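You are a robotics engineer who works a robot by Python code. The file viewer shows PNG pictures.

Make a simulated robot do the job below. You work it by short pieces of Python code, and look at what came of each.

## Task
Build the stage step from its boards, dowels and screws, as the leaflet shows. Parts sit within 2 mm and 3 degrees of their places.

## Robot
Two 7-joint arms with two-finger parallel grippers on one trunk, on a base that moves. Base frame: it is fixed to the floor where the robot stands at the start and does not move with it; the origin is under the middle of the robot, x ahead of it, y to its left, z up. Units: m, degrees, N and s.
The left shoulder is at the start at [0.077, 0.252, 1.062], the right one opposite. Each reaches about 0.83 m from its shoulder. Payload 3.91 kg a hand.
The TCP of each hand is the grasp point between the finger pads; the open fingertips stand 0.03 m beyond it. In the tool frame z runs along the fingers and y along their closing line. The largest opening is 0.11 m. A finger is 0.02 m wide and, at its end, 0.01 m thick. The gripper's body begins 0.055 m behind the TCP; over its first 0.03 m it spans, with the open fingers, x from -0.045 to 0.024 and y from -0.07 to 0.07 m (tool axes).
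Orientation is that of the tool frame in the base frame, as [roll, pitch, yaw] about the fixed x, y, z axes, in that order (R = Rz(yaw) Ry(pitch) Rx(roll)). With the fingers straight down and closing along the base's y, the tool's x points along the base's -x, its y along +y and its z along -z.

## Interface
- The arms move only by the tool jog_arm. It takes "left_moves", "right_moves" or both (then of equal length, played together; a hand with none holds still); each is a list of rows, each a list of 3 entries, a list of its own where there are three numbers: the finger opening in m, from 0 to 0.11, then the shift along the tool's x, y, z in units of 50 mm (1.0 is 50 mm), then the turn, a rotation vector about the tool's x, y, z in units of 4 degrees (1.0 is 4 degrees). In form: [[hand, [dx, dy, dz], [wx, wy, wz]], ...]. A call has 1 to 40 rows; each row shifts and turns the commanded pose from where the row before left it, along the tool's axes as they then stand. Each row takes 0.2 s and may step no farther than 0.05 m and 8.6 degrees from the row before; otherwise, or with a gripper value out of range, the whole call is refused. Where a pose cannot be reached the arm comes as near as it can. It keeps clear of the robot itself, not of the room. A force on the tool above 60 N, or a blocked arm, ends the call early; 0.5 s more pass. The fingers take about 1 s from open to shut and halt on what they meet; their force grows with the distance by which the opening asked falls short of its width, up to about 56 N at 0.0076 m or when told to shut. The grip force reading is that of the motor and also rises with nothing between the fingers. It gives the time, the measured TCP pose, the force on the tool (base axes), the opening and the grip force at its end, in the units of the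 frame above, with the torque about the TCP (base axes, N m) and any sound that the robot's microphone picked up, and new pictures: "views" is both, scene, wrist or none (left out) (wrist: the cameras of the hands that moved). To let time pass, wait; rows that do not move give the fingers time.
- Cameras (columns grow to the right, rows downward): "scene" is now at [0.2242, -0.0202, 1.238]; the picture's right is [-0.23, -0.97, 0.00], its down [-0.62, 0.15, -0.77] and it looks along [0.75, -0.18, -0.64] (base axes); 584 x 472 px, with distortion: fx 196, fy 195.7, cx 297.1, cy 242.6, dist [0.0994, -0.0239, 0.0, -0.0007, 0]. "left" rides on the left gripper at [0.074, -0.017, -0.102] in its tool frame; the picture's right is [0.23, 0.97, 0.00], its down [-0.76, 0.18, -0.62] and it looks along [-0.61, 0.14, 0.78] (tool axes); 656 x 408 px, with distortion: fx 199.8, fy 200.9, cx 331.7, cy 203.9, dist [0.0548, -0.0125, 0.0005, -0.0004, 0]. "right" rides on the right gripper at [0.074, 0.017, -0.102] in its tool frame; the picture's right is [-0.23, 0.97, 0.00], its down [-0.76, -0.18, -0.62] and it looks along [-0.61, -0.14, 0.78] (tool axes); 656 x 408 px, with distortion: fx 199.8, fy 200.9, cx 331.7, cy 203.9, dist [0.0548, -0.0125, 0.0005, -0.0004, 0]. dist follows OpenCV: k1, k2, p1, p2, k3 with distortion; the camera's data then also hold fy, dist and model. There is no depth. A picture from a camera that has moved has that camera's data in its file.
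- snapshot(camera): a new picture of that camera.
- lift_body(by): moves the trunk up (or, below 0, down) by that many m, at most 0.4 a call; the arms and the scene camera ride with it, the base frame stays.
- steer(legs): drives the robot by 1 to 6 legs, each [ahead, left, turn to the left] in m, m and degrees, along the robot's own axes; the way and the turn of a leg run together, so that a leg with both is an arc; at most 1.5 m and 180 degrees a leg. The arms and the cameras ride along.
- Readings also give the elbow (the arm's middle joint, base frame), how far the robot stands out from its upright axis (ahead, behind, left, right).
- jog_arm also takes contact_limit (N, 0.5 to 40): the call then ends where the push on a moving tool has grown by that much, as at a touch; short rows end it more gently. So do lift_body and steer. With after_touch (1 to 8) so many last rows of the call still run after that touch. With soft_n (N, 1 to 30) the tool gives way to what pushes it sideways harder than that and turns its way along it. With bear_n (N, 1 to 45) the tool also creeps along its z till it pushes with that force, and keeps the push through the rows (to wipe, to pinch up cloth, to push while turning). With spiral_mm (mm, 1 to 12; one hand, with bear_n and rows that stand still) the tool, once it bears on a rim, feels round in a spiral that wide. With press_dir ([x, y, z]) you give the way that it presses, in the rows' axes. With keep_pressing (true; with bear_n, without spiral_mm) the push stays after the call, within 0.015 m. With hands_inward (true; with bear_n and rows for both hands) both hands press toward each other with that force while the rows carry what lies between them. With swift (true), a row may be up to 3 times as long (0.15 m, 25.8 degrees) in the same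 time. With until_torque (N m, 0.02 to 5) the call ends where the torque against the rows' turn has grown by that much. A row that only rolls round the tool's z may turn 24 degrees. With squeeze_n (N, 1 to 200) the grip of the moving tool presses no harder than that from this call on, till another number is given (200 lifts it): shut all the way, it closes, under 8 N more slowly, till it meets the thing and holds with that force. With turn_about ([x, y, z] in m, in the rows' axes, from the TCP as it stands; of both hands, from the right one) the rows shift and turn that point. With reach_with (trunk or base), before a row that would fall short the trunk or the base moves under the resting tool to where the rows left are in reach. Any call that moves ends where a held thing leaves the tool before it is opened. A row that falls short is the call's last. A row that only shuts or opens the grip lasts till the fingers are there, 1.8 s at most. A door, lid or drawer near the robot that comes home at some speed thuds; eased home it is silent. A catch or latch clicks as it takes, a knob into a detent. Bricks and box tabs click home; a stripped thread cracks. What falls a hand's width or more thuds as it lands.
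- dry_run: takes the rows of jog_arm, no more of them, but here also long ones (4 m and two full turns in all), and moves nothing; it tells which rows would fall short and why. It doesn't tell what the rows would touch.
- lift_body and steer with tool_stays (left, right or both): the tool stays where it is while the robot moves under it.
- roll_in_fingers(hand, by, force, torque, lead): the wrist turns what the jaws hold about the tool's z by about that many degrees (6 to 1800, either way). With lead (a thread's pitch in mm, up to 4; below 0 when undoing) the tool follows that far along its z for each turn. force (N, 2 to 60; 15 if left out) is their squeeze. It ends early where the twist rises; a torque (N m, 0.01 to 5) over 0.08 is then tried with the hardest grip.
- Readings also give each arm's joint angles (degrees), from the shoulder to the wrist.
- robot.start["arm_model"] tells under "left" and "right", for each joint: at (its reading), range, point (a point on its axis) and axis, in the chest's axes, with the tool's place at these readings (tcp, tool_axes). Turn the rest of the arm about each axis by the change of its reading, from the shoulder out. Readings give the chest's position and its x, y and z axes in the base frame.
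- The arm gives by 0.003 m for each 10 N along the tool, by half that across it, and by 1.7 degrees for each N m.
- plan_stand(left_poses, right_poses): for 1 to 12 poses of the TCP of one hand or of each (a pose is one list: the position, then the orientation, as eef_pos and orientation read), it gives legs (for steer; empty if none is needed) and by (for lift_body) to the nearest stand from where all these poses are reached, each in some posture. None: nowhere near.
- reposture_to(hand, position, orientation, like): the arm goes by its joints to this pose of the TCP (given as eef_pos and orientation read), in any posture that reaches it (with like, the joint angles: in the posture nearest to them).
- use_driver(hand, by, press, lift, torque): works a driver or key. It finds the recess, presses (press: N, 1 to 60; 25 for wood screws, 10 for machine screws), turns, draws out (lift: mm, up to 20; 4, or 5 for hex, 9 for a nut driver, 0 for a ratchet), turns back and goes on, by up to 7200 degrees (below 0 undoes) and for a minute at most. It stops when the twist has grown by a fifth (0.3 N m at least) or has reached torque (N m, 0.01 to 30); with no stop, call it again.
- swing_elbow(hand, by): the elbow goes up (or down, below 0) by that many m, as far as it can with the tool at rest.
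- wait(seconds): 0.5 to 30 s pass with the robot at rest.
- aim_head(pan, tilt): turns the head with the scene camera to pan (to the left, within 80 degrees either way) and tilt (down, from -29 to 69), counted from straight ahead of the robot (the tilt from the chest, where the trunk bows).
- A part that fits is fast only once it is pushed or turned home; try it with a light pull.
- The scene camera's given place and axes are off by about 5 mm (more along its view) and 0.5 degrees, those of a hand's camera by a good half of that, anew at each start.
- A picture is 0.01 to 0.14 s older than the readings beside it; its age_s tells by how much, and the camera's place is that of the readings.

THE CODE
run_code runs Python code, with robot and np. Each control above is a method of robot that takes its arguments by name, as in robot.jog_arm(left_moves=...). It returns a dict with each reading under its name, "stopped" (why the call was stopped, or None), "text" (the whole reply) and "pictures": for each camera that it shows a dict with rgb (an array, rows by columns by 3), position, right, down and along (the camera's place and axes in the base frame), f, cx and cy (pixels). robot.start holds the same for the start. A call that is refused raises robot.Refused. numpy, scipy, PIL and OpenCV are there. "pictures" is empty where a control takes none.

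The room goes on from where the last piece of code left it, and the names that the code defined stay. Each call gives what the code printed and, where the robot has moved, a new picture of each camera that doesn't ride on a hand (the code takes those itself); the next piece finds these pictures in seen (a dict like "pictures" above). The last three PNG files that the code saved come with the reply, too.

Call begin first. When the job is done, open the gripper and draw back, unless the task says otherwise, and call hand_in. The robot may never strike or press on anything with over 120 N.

Request:
begin()

```text
The code runs in /workdir/runs/start0.
clock: 0.0
left_eef_pos: [0.4745, 0.1538, 1.0703]
left_orientation: [-180.0, 0.0, 180.0]
left_ft_force: [0.1, 0.3, 0.4]
left_torque: [0.02, -0.01, 0.03]
left_gripper_width: 0.11
left_finger_force: 0.0
left_joint angles: [131.8, 32.5, -67.6, 100.7, 104.3, -115.2, 73.1]
left_elbow: [0.3671, 0.4074, 1.1244]
right_eef_pos: [0.3516, -0.507, 0.9781]
right_orientation: [179.9, 0.1, 179.9]
right_ft_force: [0.5, -0.4, 0.2]
right_torque: [0.03, -0.02, 0.0]
right_gripper_width: 0.1097
right_finger_force: 0.1
right_joint angles: [75.1, 103.4, -31.3, 116.5, -75.7, 96.4, -160.8]
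right_elbow: [0.053, -0.5793, 1.1233]
trunk travel left (down, up): [-0.325, 0.189]
robot x, y, heading: [0.0001, 0.0036, -0.1]
stands out: [0.521, 0.311, 0.482, 0.648]
chest position: [0.0596, -0.0002, 1.0718]
chest axes: [[0.8457, 0.0, -0.5337], [0.0, 1.0, 0.0], [0.5337, 0.0, 0.8457]]
head pan, tilt: [-13.3, 39.9]
at 0 s; pictures: scene
```

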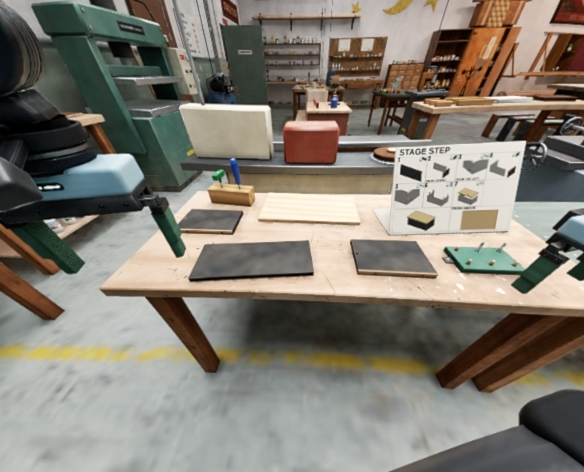

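```python
import time, json
from PIL import Image
for k,v in robot.start.items():
    if k not in('pictures','text'): print(k, v)
for c in ['scene','left','right']:
    r=robot.snapshot(camera=c)
    p=r['pictures'][c]
    print(c,{k:v for k,v in p.items() if k!='rgb'})
    im=Image.fromarray(p['rgb']); im=im.resize((im.width*2,im.height*2),Image.LANCZOS); im.save(f'{c}.png')
print(r.keys())
```

```text
stopped None
clock 0.0
left_eef_pos [0.4745, 0.1538, 1.0703]
left_orientation [-180.0, 0.0, 180.0]
left_ft_force [0.1, 0.3, 0.4]
left_torque [0.02, -0.01, 0.03]
left_gripper_width 0.11
left_finger_force 0.0
left_joint angles [131.8, 32.5, -67.6, 100.7, 104.3, -115.2, 73.1]
left_elbow [0.3671, 0.4074, 1.1244]
right_eef_pos [0.3516, -0.507, 0.9781]
right_orientation [179.9, 0.1, 179.9]
right_ft_force [0.5, -0.4, 0.2]
right_torque [0.03, -0.02, 0.0]
right_gripper_width 0.1097
right_finger_force 0.1
right_joint angles [75.1, 103.4, -31.3, 116.5, -75.7, 96.4, -160.8]
right_elbow [0.053, -0.5793, 1.1233]
trunk travel left (down, up) [-0.325, 0.189]
robot x, y, heading [0.0001, 0.0036, -0.1]
stands out [0.521, 0.311, 0.482, 0.648]
chest position [0.0596, -0.0002, 1.0718]
chest axes [[0.8457, 0.0, -0.5337], [0.0, 1.0, 0.0], [0.5337, 0.0, 0.8457]]
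head pan, tilt [-13.3, 39.9]
arm_model {'left': {'at': [131.84, 32.5, -67.56, 100.69, 104.28, -115.17, 73.05], 'range': [[-66.0, 170.0], [-23.0, 147.0], [-147.0, 147.0], [2.0, 144.0], [-164.0, 164.0], [-115.0, 115.0], [-172.0, 172.0]], 'point': [[0.02, 0.182, 0.0], [0.02, 0.252, 0.0], [0.0827, 0.3056, 0.0562], [0.2326, 0.4074, 0.2057], [0.2514, 0.3338, 0.2749], [0.2507, 0.153, 0.3795], [0.2801, 0.153, 0.333]], 'axis': [[0.0, -1.0, 0.0], [-0.6671, 0.0, 0.745], [-0.6283, -0.5373, -0.5627], [0.7694, -0.322, -0.5517], [0.0032, 0.8656, -0.5006], [-0.8089, -0.2921, -0.5103], [-0.5335, -0.0001, 0.8458]], 'slides': [False, False, False, False, False, False, False], 'tcp': [0.3521, 0.153, 0.2188], 'tool_axes': [[-0.8458, -0.0006, -0.5335], [-0.0006, 1.0, -0.0002], [0.5335, 0.0001, -0.8458]]}, 'right': {'at': [75.1, 103.41, -31.32, 116.52, -75.68, 96.44, -160.84], 'range': [[-66.0, 170.0], [-23.0, 147.0], [-147.0, 147.0], [2.0, 144.0], [-164.0, 164.0], [-115.0, 115.0], [-172.0, 172.0]], 'point': [[0.02, -0.182, 0.0], [0.02, -0.252, 0.0], [-0.0024, -0.3491, 0.006], [-0.0333, -0.5793, 0.0407], [0.0423, -0.575, 0.1102], [0.1956, -0.5068, 0.2346], [0.225, -0.5068, 0.1881]], 'axis': [[0.0, -1.0, 0.0], [-0.2571, 0.0, -0.9664], [-0.224, -0.9728, 0.0596], [-0.6694, 0.198, 0.7161], [0.7339, 0.3265, 0.5957], [-0.2777, 0.9445, -0.1755], [0.5337, -0.0003, -0.8457]], 'slides': [False, False, False, False, False, False, False], 'tcp': [0.297, -0.5068, 0.0739], 'tool_axes': [[-0.8457, -0.0003, -0.5337], [-0.0001, 1.0, -0.0004], [0.5337, -0.0003, -0.8457]]}}
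scene {'position': array([ 0.2242, -0.0202,  1.238 ]), 'right': array([-0.2296, -0.9733,  0.    ]), 'down': array([-0.6238,  0.1472, -0.7676]), 'along': array([ 0.7471, -0.1762, -0.641 ]), 'f': 196.0, 'cx': 297.1, 'cy': 242.6, 'fy': 195.7, 'dist': array([ 0.0994, -0.0239,  0.    , -0.0007,  0.    ]), 'model': 'radial', 'age_s': 0.087}
left {'position': array([0.4002, 0.137 , 1.1713]), 'right': array([-2.273e-01,  9.738e-01, -2.000e-04]), 'down': array([0.7628, 0.1782, 0.6216]), 'along': array([ 0.6054,  0.1411, -0.7833]), 'f': 199.8, 'cx': 331.7, 'cy': 203.9, 'fy': 200.9, 'dist': array([ 0.0548, -0.0125,  0.0005, -0.0004,  0.    ]), 'model': 'radial', 'age_s': 0.069}
right {'position': array([ 0.2752, -0.4887,  1.0797]), 'right': array([ 2.265e-01,  9.740e-01, -1.000e-04]), 'down': array([ 0.7617, -0.1771,  0.6233]), 'along': array([ 0.6072, -0.1412, -0.782 ]), 'f': 199.8, 'cx': 331.7, 'cy': 203.9, 'fy': 200.9, 'dist': array([ 0.0548, -0.0125,  0.0005, -0.0004,  0.    ]), 'model': 'radial', 'age_s': 0.087}
dict_keys(['stopped', 'text', 'taken', 'pictures'])
at 0 s; pictures: scene.png, left.png, right.png
```

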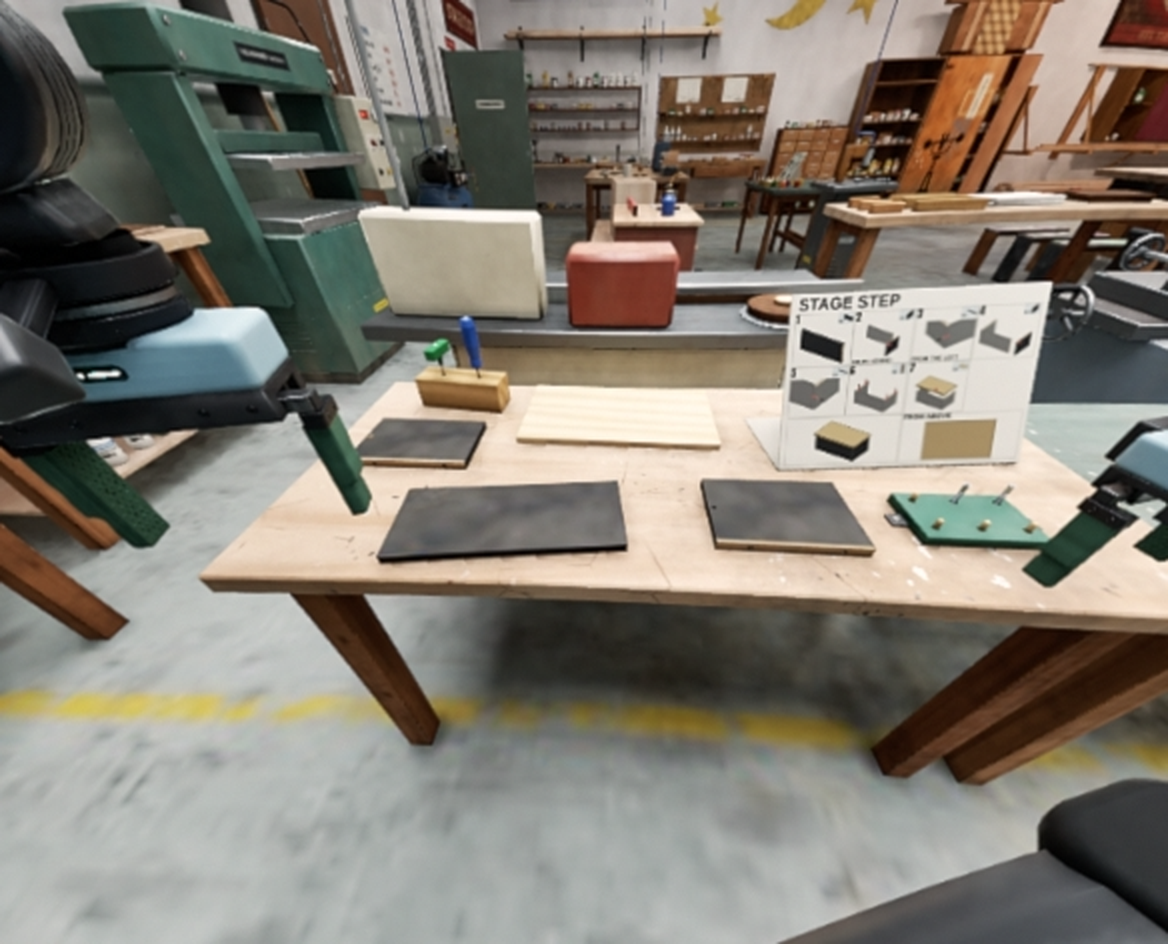

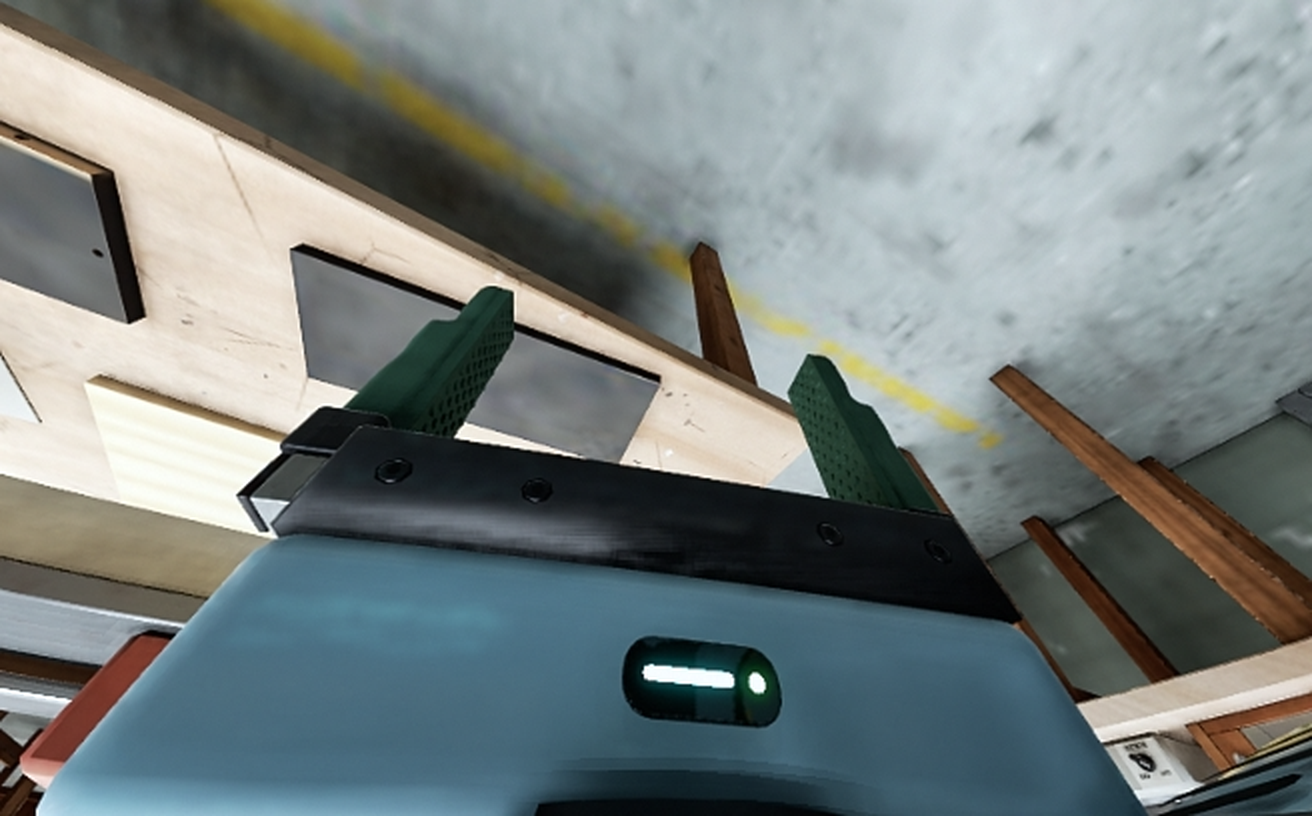

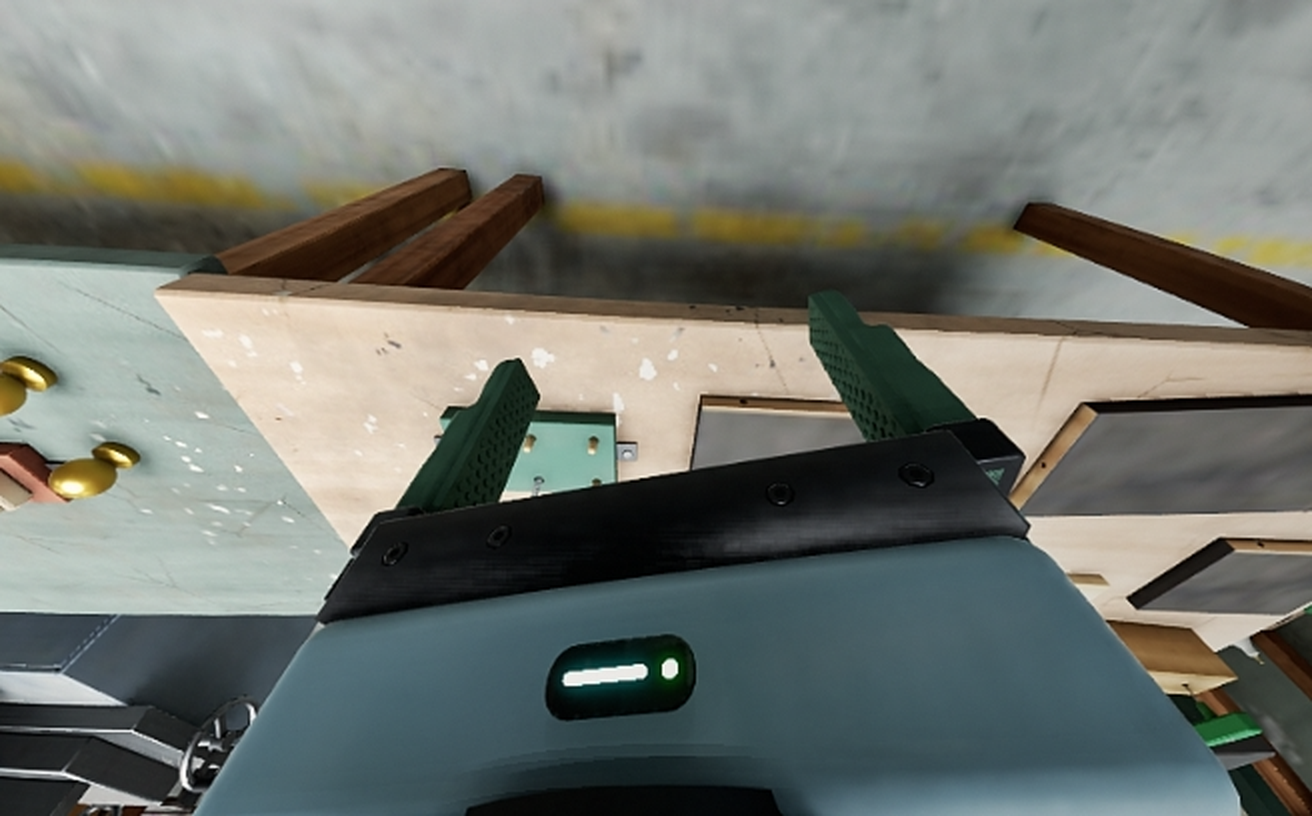

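```python
lib = r'''
import numpy as np, cv2, time, pickle
from PIL import Image, ImageDraw
from scipy.spatial.transform import Rotation as Rot
from scipy.optimize import least_squares
np.set_printoptions(precision=4, suppress=True, linewidth=160)
A=lambda *a: np.array(a[0] if len(a)==1 else a,float)
def unit(v):
    v=np.array(v,float); return v/np.linalg.norm(v)
def rpy2R(o): return Rot.from_euler('xyz',o,degrees=True).as_matrix()
def R2rpy(R): return Rot.from_matrix(R).as_euler('xyz',degrees=True)
def rv(v): return Rot.from_rotvec(np.radians(np.array(v,float))).as_matrix()
def Rz(a): return rv([0,0,a])
def Ry(a): return rv([0,a,0])
def Rx(a): return rv([a,0,0])
def ang(R1,R2): return np.degrees(Rot.from_matrix(R1.T@R2).magnitude())
def Kof(p): return np.array([[p['f'],0,p['cx']],[0,p.get('fy',p['f']),p['cy']],[0,0,1.]])
def camR(p):
    M=np.array([p['right'],p['down'],p['along']],float).T
    U,S,Vt=np.linalg.svd(M); return U@Vt
def ray(p,uv):
    uv=np.array(uv,float).reshape(-1,1,2)
    n=cv2.undistortPointsIter(uv,Kof(p),np.array(p['dist'],float),None,None,(cv2.TERM_CRITERIA_COUNT|cv2.TERM_CRITERIA_EPS,100,1e-10)).reshape(-1,2)
    d=np.c_[n,np.ones(len(n))]@camR(p).T
    d/=np.linalg.norm(d,axis=1)[:,None]
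    return d[0] if len(d)==1 else d
def proj(p,X):
    X=np.array(X,float); one=X.ndim==1; X=X.reshape(-1,3)
    c=(X-p['position'])@camR(p)
    x=c[:,0]/c[:,2]; y=c[:,1]/c[:,2]; k1,k2,p1,p2,k3=p['dist']
    r2=x*x+y*y; f=1+k1*r2+k2*r2*r2+k3*r2**3
    xd=x*f+2*p1*x*y+p2*(r2+2*x*x); yd=y*f+p1*(r2+2*y*y)+2*p2*x*y
    uv=np.c_[p['f']*xd+p['cx'],p.get('fy',p['f'])*yd+p['cy']]
    bad=(c[:,2]<=0)|(r2>4.2); uv[bad]=-1e4
    return uv[0] if one else uv
def onplane(p,uv,z=None,n=None,pt=None):
    d=ray(p,uv)
    if n is None: n=A(0,0,1); pt=A(0,0,z)
    t=((pt-p['position'])@n)/(d@n)
    return p['position']+(d*t[...,None] if d.ndim>1 else d*t)
def tri(obs):
    M=np.zeros((3,3)); b=np.zeros(3)
    for p,uv in obs:
        d=ray(p,uv); P=np.eye(3)-np.outer(d,d); M+=P; b+=P@p['position']
    X=np.linalg.solve(M,b)
    return X,[np.round(proj(p,X)-A(uv),1).tolist() for p,uv in obs]
def show(p,name,box=None,s=2,pts=None,lines=None,grid=0,gamma=1.0,rot=False):
    a=p['rgb']
    if gamma!=1: a=(255*(a/255.)**gamma).astype(np.uint8)
    if box is None: box=(0,0,a.shape[1],a.shape[0])
    x0,y0,x1,y1=[int(v) for v in box]
    im=Image.fromarray(a).crop((x0,y0,x1,y1)).resize((int((x1-x0)*s),int((y1-y0)*s)),Image.BICUBIC)
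    d=ImageDraw.Draw(im)
    f=lambda uv:((uv[0]-x0+.5)*s-.5,(uv[1]-y0+.5)*s-.5)
    if grid:
        for x in range((x0//grid+1)*grid,x1,grid):
            X=f((x,0))[0]; d.line([(X,0),(X,8)],fill=(255,0,0)); d.text((X+2,8),str(x),fill=(255,0,0))
            for y in range((y0//grid+1)*grid,y1,grid):
                X,Y=f((x,y)); d.line([(X-2,Y),(X+2,Y)],fill=(255,0,255)); d.line([(X,Y-2),(X,Y+2)],fill=(255,0,255))
        for y in range((y0//grid+1)*grid,y1,grid):
            Y=f((0,y))[1]; d.line([(0,Y),(8,Y)],fill=(255,0,0)); d.text((10,Y-5),str(y),fill=(255,0,0))
    if pts is not None:
        for X in pts:
            uv=proj(p,X) if len(X)==3 else X
            u,v=f(uv); d.line([(u-5,v),(u+5,v)],fill=(255,0,0)); d.line([(u,v-5),(u,v+5)],fill=(255,0,0))
    if lines is not None:
        for a_,b_ in lines:
            uv=proj(p,np.linspace(a_,b_,20)); uv=uv[uv[:,0]>-5000]
            if len(uv)>1: d.line([f(q) for q in uv],fill=(0,255,0))
    if rot: im=im.rotate(180)
    im.save(name+'.png'); return im
def rectify(p,name,o,ex,ey,w,h,res=0.0005,gamma=1.0):
    # picture of the plane: o = top-left, ex to the right, ey downward
    u=np.arange(0,w,res); v=np.arange(0,h,res); U,V=np.meshgrid(u,v)
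    X=A(o)+U.reshape(-1,1)*A(ex)+V.reshape(-1,1)*A(ey)
    uv=proj(p,X).astype(np.float32)
    a=cv2.remap(p['rgb'],uv[:,0].reshape(U.shape),uv[:,1].reshape(U.shape),cv2.INTER_CUBIC)
    if gamma!=1: a=(255*(a/255.)**gamma).astype(np.uint8)
    if name: Image.fromarray(a).save(name+'.png')
    return a
'''
open('lib.py','w').write(lib); exec(lib)
P={}
def snap(c,name=None):
    p=robot.snapshot(camera=c)['pictures'][c]
    if name: P[name]=p
    return p
for c in ['scene','left','right']: snap(c,c+'0')
# corners of right side board (near-left top), table near right corner, etc.
print(tri([(P['scene0'],(357,270)),(P['left0'],(46,87)),]))
print(tri([(P['scene0'],(436.5,273.5)),(P['right0'],(350,202))]))
print(tri([(P['scene0'],(313,272.5)),(P['right0'],(547,207)),(P['left0'],(146,125))]))
print(tri([(P['scene0'],(189,277.5)),(P['left0'],(330,190))]))
print(tri([(P['scene0'],(469,260)),(P['right0'],(296.5,220))]))
```

```text
(array([ 0.5624, -0.278 ,  0.8064]), [[-0.2, 0.9], [-1.6, 1.2]])
(array([ 0.5161, -0.5085,  0.7825]), [[0.5, 1.9], [0.2, 2.8]])
(array([ 0.598 , -0.1608,  0.7878]), [[1.0, 0.5], [1.2, 0.2], [1.6, 1.3]])
(array([0.6498, 0.1892, 0.803 ]), [[-0.7, 0.8], [-0.9, 0.7]])
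(array([ 0.5283, -0.618 ,  0.7977]), [[0.5, 2.9], [0.2, 4.4]])
at 0 s; pictures: none, as the robot has not moved
```

```python
p=P['scene0']
rectify(p,'top',(1.3,0.6,0.79),(0,-1,0),(-1,0,0),1.7,1.0,res=0.0014)
show(p,'leaf',(370,130,535,245),s=7)
for uv in [(101,288),(197,191),(584,306),(510,231),(390,234),(396,141),(526,141),(375,209)]:
    print(uv,onplane(p,uv,0.785))
```

```text
(101, 288) [0.688  0.4082 0.785 ]
(197, 191) [1.2649 0.2538 0.785 ]
(584, 306) [ 0.3589 -0.7667  0.785 ]
(510, 231) [ 0.6399 -0.9041  0.785 ]
(390, 234) [ 0.7214 -0.4934  0.785 ]
(396, 141) [ 1.8835 -1.2845  0.785 ]
(526, 141) [ 1.5368 -2.142   0.785 ]
(375, 209) [ 0.8998 -0.5355  0.785 ]
at 0 s; pictures: top.png, leaf.png
```

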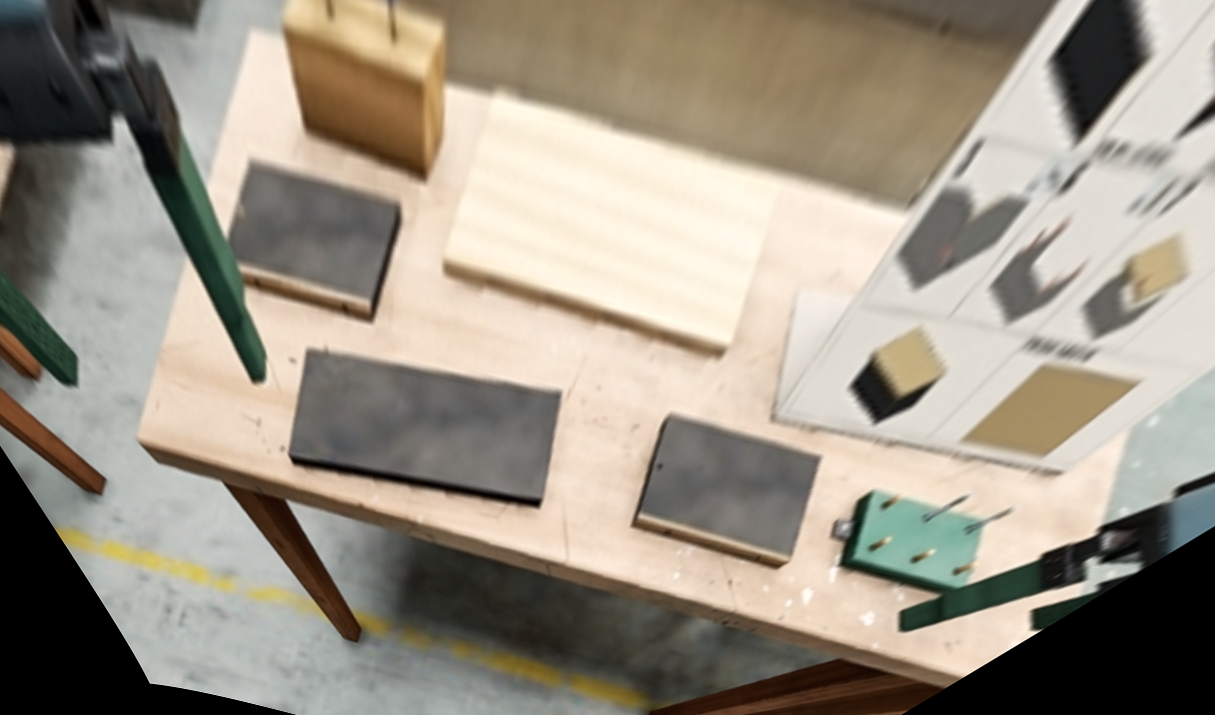

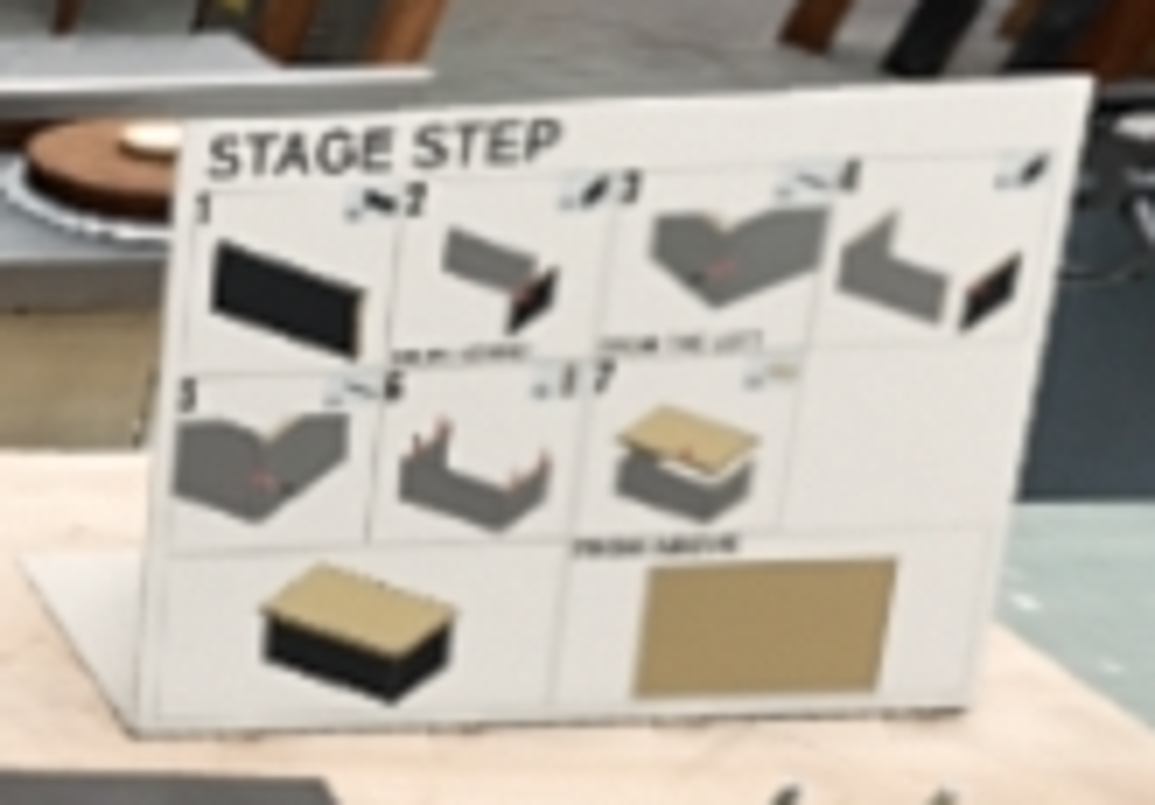

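```python
lib2 = r'''
S={}   # last readings
GR={'left':0.11,'right':0.11} if 'GR' not in globals() else GR
def upd(r):
    for k,v in r.items():
        if k not in('pictures',): S[k]=v
    return r
def pose(h): return A(S[h+'_eef_pos']), rpy2R(S[h+'_orientation'])
def brief(h=None):
    for h in ([h] if h else ['left','right']):
        print(h,'p',A(S[h+'_eef_pos']),'o',S[h+'_orientation'],'F',S[h+'_ft_force'],'T',S[h+'_torque'],'w',S[h+'_gripper_width'],'gf',S[h+'_finger_force'],'q',S[h+'_joint angles'],'elb',S[h+'_elbow'])
def mkrows(p0,R0,p1,R1,g,step=0.03,astep=6,n=None):
    w=Rot.from_matrix(R0.T@R1).as_rotvec(); a=np.degrees(np.linalg.norm(w)); d=np.linalg.norm(p1-p0)
    if n is None: n=max(1,int(np.ceil(d/step)),int(np.ceil(a/astep)))
    rows=[]; R=R0.copy(); dR=Rot.from_rotvec(w/n).as_matrix()
    for i in range(n):
        rows.append([float(g),((R.T@(p1-p0))/n/0.05).tolist(),(np.degrees(w)/n/4).tolist()])
        R=R@dR
    return rows
def still(g,n=1): return [[float(g),[0,0,0],[0,0,0]] for _ in range(n)]
def toolR(z,x=None,y=None):
    z=unit(z)
    if x is not None:
        x=A(x); x=unit(x-z*(x@z)); y=np.cross(z,x)
    else:
        y=A(y); y=unit(y-z*(y@z)); x=np.cross(y,z)
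    return np.c_[x,y,z]
def dry(h,*poses,p0=None):
    p,R=pose(h); rows=[]
    for p1,R1 in poses:
        p1=A(p1); rows+=mkrows(p,R,p1,R1,GR[h],step=0.06,astep=12); p,R=p1,R1
    r=robot.dry_run(**{h+'_moves':rows[:40]})
    print(len(rows),r['text']); return r
'''
open('lib2.py','w').write(lib2); exec(lib2)
upd(robot.start)
th=-15.6
ex=Rz(th)@A(1,0,0); ey=Rz(th)@A(0,1,0); ez=A(0,0,1)
R1=toolR([0.98,-0.2,-0.05],x=[0,0,1])
r=dry('right',((0.45,-0.62,0.95),R1))
print(r.keys())
R2=toolR([0.98,-0.2,-0.35],x=[0,0,-1])
r=dry('right',((0.5,-0.62,1.03),R2))
```

```text
15 right hand would fall short: row 3, 4, 5, 6, 7, 8, 9, 10, 11, 12, 13, 14, 15 (row 3: joint 7 at its end (1 is at the shoulder); short by 0.01 m and 11.0 degrees; another posture of the arm reaches the last pose; with reach_with the robot looks for a place from which the rows are in reach)
dict_keys(['stopped', 'text', 'right hand would fall short', 'pictures'])
6 every row is in reach
at 0 s; pictures: scene
```

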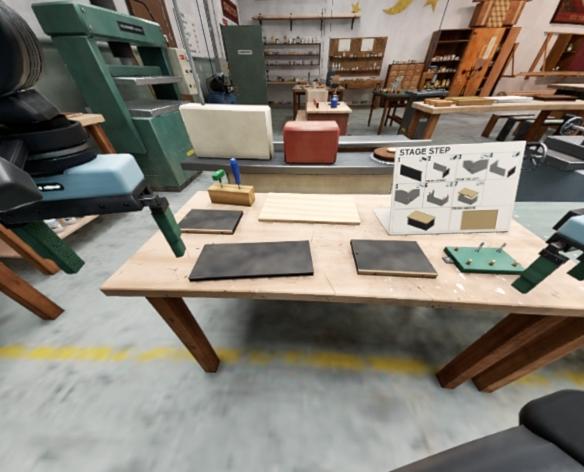

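```python
lib3 = r'''
def jog(h,rows,quiet=False,**kw):
    r=robot.jog_arm(**{h+'_moves':rows},**kw); upd(r); GR[h]=rows[-1][0]
    if not quiet or r['stopped']:
        extra={k:v for k,v in r.items() if k not in BASEKEYS}
        print('  jog',h,'stopped:',r['stopped'],extra if extra else '')
    return r
BASEKEYS=set(robot.start.keys())
def go(h,p1=None,R1=None,g=None,step=0.03,astep=6,d=None,quiet=False,**kw):
    p0,R0=pose(h)
    if d is not None: p1=p0+A(d)
    p1=p0 if p1 is None else A(p1); R1=R0 if R1 is None else R1
    g=GR[h] if g is None else g
    rows=mkrows(p0,R0,p1,R1,g,step,astep)
    while rows:
        r=jog(h,rows[:40],quiet=True,**kw); rows=rows[40:]
        if r['stopped']: break
    p,R=pose(h)
    if not quiet:
        extra={k:v for k,v in r.items() if k not in BASEKEYS}
        print(h,'at',p,'err mm',np.round((p-p1)*1000,1),'deg %.2f'%ang(R,R1),'F',S[h+'_ft_force'],'w',S[h+'_gripper_width'],'q',np.round(S[h+'_joint angles']).astype(int).tolist(),extra if extra else '')
    return r
'''
open('lib3.py','w').write(lib3); exec(lib3)
R2=toolR([0.98,-0.2,-0.3],x=[0,0,-1])
r=go('right',(0.5,-0.64,1.0),R2)
print(r['text'])
p=snap('right','r1'); show(p,'r1',rot=True)
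```

```text
right at [ 0.4991 -0.6387  0.9997] err mm [-0.9  1.3 -0.3] deg 0.36 F [0.3, 0.0, 0.0] w 0.1097 q [102, 107, -76, 107, -137, 15, -127] {"right joints allow a turn about the tool's z of": [330.0, -80.0]}
clock: 3.1
left_eef_pos: [0.4745, 0.1538, 1.0703]
left_orientation: [-180.0, 0.0, 180.0]
left_ft_force: [0.9, -0.2, 0.1]
left_torque: [0.0, 0.0, -0.02]
left_gripper_width: 0.11
left_finger_force: 0.0
left_joint angles: [131.8, 32.5, -67.6, 100.7, 104.3, -115.2, 73.0]
left_elbow: [0.3671, 0.4074, 1.1244]
right_eef_pos: [0.4991, -0.6387, 0.9997]
right_orientation: [-179.7, 73.3, 169.1]
right_ft_force: [0.3, 0.0, 0.0]
right_torque: [0.0, -0.01, 0.05]
right_gripper_width: 0.1097
right_finger_force: 0.2
right_joint angles: [101.6, 106.8, -76.1, 107.3, -136.8, 15.1, -126.9]
right_elbow: [0.0151, -0.5796, 1.0955]
right joints allow a turn about the tool's z of: [330.0, -80.0]
trunk travel left (down, up): [-0.325, 0.189]
robot x, y, heading: [0.0001, 0.0036, -0.1]
stands out: [0.543, 0.311, 0.482, 0.709]
chest position: [0.0597, -0.0002, 1.0718]
chest axes: [[0.8457, 0.0, -0.5337], [0.0, 1.0, 0.0], [0.5337, 0.0, 0.8457]]
head pan, tilt: [-13.3, 39.9]
at 3 s; pictures: scene, r1.png
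```

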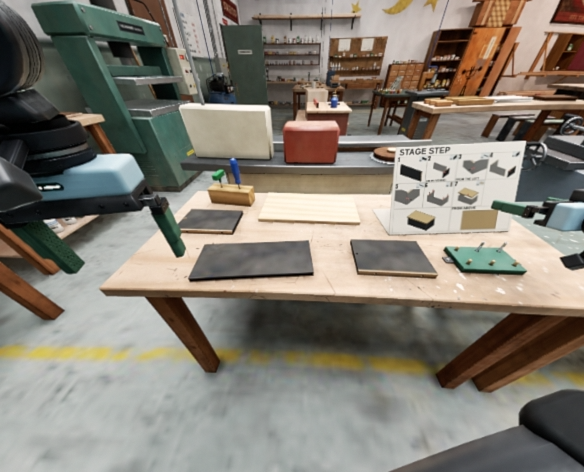

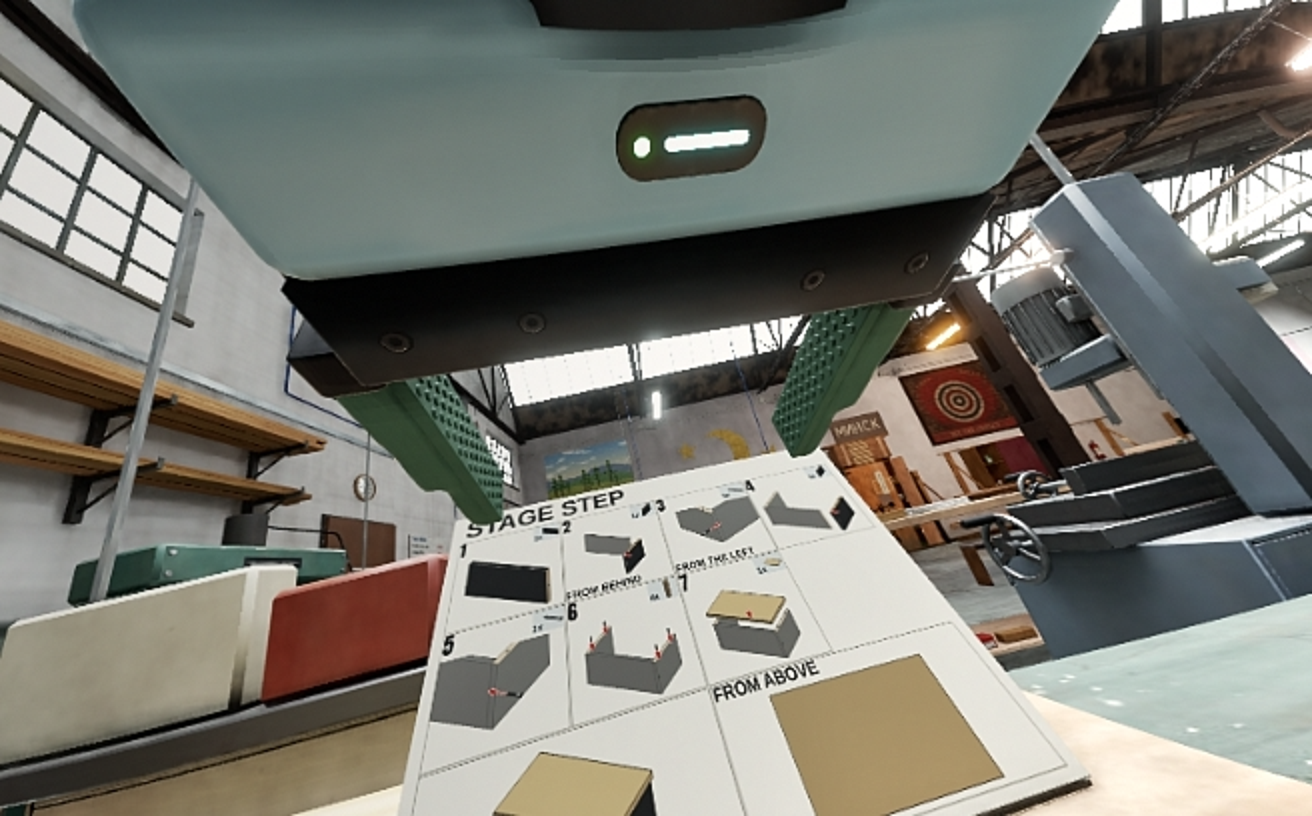

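```python
def unrot(x,y): return (655.5-(x+.5)/2, 407.5-(y+.5)/2)
TL,e=tri([(P['scene0'],(396.5,147.5)),(P['r1'],unrot(456,521))]);print(TL,e)
TR,e=tri([(P['scene0'],(525.5,140.5)),(P['r1'],unrot(806,446))]);print(TR,e)
BR,e=tri([(P['scene0'],(508,231)),(P['r1'],unrot(1088,777))]);print(BR,e)
print(np.linalg.norm(TR-TL),np.linalg.norm(TR-BR))
lx=unit(TR-TL); ly=unit(BR-TR); ly=unit(ly-lx*(ly@lx)); ln=np.cross(lx,ly); print(lx,ly,ln)
rectify(P['r1'],'leaf',TL-0.01*lx-0.01*ly,lx,ly,0.46,0.34,res=0.0004)
```

```text
[ 0.875  -0.5288  1.0443] [[1.2, -1.5], [1.2, -2.5]]
[ 0.7872 -0.9313  1.0471] [[1.6, -0.7], [0.7, -1.2]]
[ 0.6683 -0.9554  0.7605] [[1.1, -1.0], [-1.3, -4.5]]
0.41197755364062466 0.3111802189465686
[-0.2132 -0.977   0.0068] [-0.354   0.0707 -0.9326] [ 0.9106 -0.2012 -0.3609]
at 3 s; pictures: leaf.png
```

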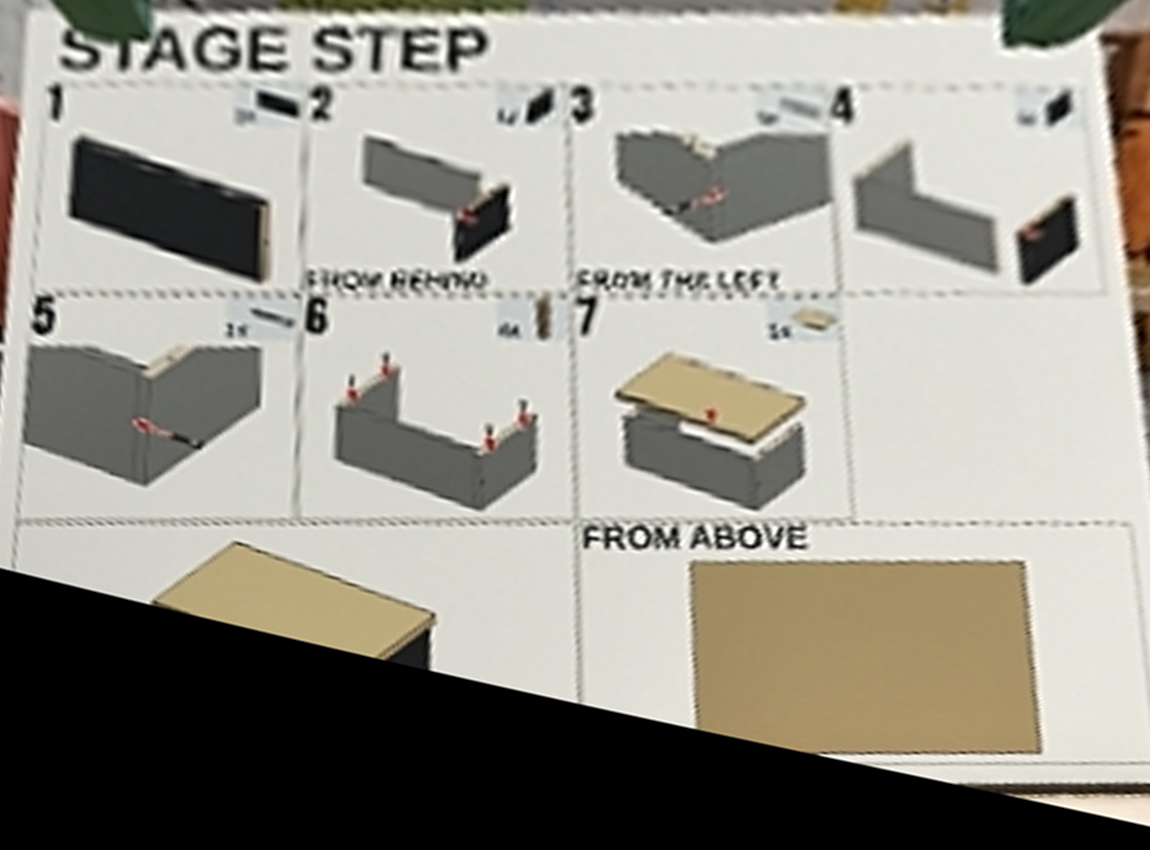

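```python
R2=toolR([0.98,-0.21,-0.6],x=[0,0,-1])
p1=A(0.68,-0.58,1.02)
print('dist of tcp to plane',(TL-p1)@ln)
dry('right',(p1,R2))
r=go('right',p1,R2)
p=snap('right','r2'); show(p,'r2',rot=True)
```

```text
dist of tcp to plane 0.15854694166052402
4 every row is in reach
right at [ 0.6804 -0.5813  1.0198] err mm [ 0.4 -1.3 -0.2] deg 0.35 F [-0.1, -0.1, 0.3] w 0.1097 q [107, 68, -59, 78, -121, 50, -156] {"right joints allow a turn about the tool's z of": [360.0, -20.0]}
at 5 s; pictures: scene, r2.png
```

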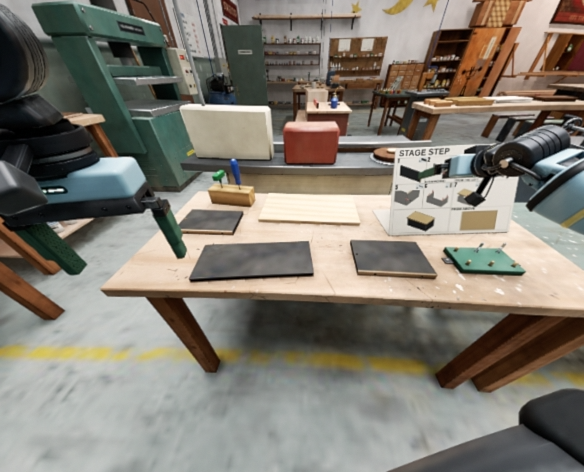

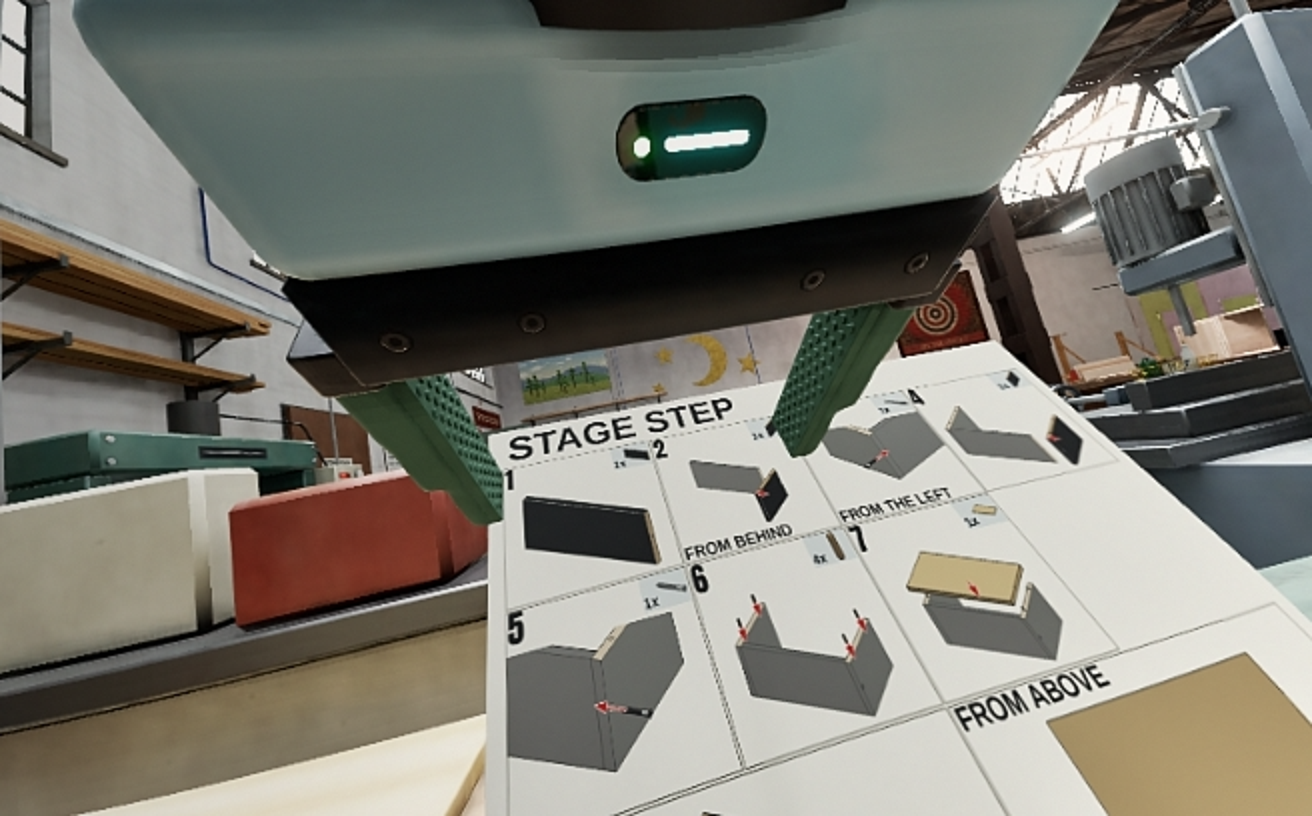

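```python
pr=[((463,551),(509,480)),((750,487),(915,398)),((448,645),(516,628)),((683,583),(859,537)),((770,695),(1046,720)),((919,654),(1245,653)),((806,446),(996,342))]
X=[]
for a,b in pr:
    x,e=tri([(P['r1'],unrot(*a)),(P['r2'],unrot(*b))]); X.append(x); print(x,e)
X=np.array(X); c=X.mean(0); ln=np.linalg.svd(X-c)[2][2]; ln*=np.sign(ln[0]); print(ln,(X-c)@ln)
lx=unit(np.cross(ln,[0,0,1])); ly=np.cross(ln,lx); print(lx,ly)
TL=onplane(P['r2'],unrot(490,434),n=ln,pt=c); print(TL)
rectify(P['r2'],'leaf',TL-0.01*lx-0.01*ly,lx,ly,0.44,0.25,res=0.0003)
```

```text
[ 0.8445 -0.5402  1.0126] [[0.3, -0.4], [-0.3, 0.6]]
[ 0.7847 -0.841   1.0131] [[-0.0, -0.2], [-0.0, 0.3]]
[ 0.7959 -0.533   0.9378] [[0.3, -0.3], [-0.5, 0.5]]
[ 0.7586 -0.7294  0.9383] [[0.0, -0.2], [-0.0, 0.2]]
[ 0.7062 -0.7564  0.8569] [[0.1, -0.7], [-0.1, 1.1]]
[ 0.6821 -0.8739  0.8566] [[-0.0, -0.8], [-0.1, 1.1]]
[ 0.7657 -0.9164  1.0443] [[-0.0, -0.3], [-0.0, 0.4]]
[ 0.8582 -0.1909 -0.4764] [ 0.0028  0.0086 -0.0047  0.0005 -0.0005  0.0014 -0.0081]
[-0.2172 -0.9761  0.    ] [-0.4651  0.1035 -0.8792]
[ 0.8616 -0.5321  1.046 ]
at 5 s; pictures: leaf.png
```

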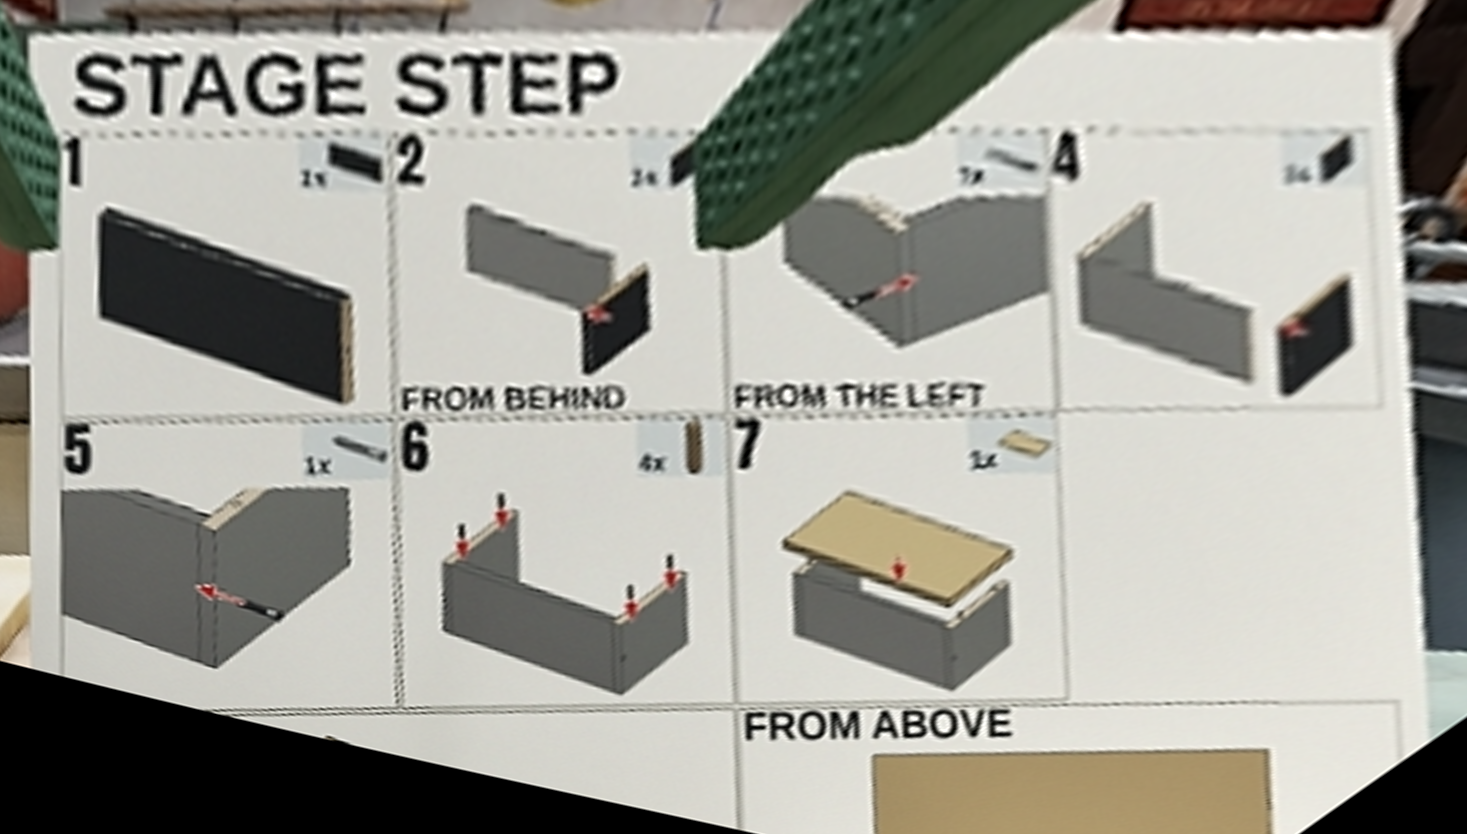

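```python
CAM={'left':A(0.074,-0.017,-0.102),'right':A(0.074,0.017,-0.102)}
def leafview(u,v,dist,name,pitch=38):
    tgt=TL+u*lx+v*ly
    hz=unit([ln[0],ln[1],0])
    z=np.cos(np.radians(pitch))*hz+A(0,0,-np.sin(np.radians(pitch)))
    R=toolR(z,x=[0,0,-1])
    cam=tgt-dist*ln
    p1=cam-R@CAM['right']
    tip=p1+0.03*z
    print('tip clearance',(TL-tip)@ln,'cam',cam)
    r=go('right',p1,R)
    p=snap('right',name)
    rectify(p,name,TL+(u-0.11)*lx+(v-0.075)*ly,lx,ly,0.22,0.15,res=0.00018)
leafview(0.11,0.085,0.175,'l1')
leafview(0.30,0.085,0.175,'l2')
leafview(0.17,0.16,0.175,'l3')
```

```text
tip clearance 0.03255502728488669 cam [ 0.648  -0.5973  1.0546]
right at [ 0.729  -0.6134  1.0363] err mm [-38.2  27.9 -13.8] deg 3.41 F [-0.1, -0.7, -0.7] w 0.1097 q [122, 57, -73, 52, -107, 48, -173] {'right hand out of reach, approached as far as the arm can': 'row 3 (row 3: joint 7 at its end (1 is at the shoulder); short by 0.022 m and 1.0 degrees)', "right joints allow a turn about the tool's z of": [350.0, 0.0]}
tip clearance 0.03255502728488679 cam [ 0.6067 -0.7828  1.0546]
right at [ 0.7277 -0.6176  1.0368] err mm [  1.7 209.1 -13.3] deg 3.12 F [0.0, 0.1, -0.6] w 0.1097 q [124, 57, -82, 50, -102, 44, -173] {'right hand out of reach, approached as far as the arm can': 'row 1 (row 1: joint 7 at its end (1 is at the shoulder); short by 0.023 m and 0.0 degrees)', "right joints allow a turn about the tool's z of": [350.0, 0.0]}
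tip clearance 0.03255502728488663 cam [ 0.6001 -0.6481  0.9887]
right at [ 0.7277 -0.6223  1.0342] err mm [ 8.4 69.8 50. ] deg 3.11 F [0.5, 0.8, 0.2] w 0.1097 q [124, 57, -83, 50, -101, 44, -174] {'right hand out of reach, approached as far as the arm can': 'row 1 (row 1: joint 7 at its end (1 is at the shoulder); short by 0.02 m and 1.0 degrees)', "right joints allow a turn about the tool's z of": [340.0, 0.0]}
at 8 s; pictures: scene, l1.png, l2.png, l3.png
```

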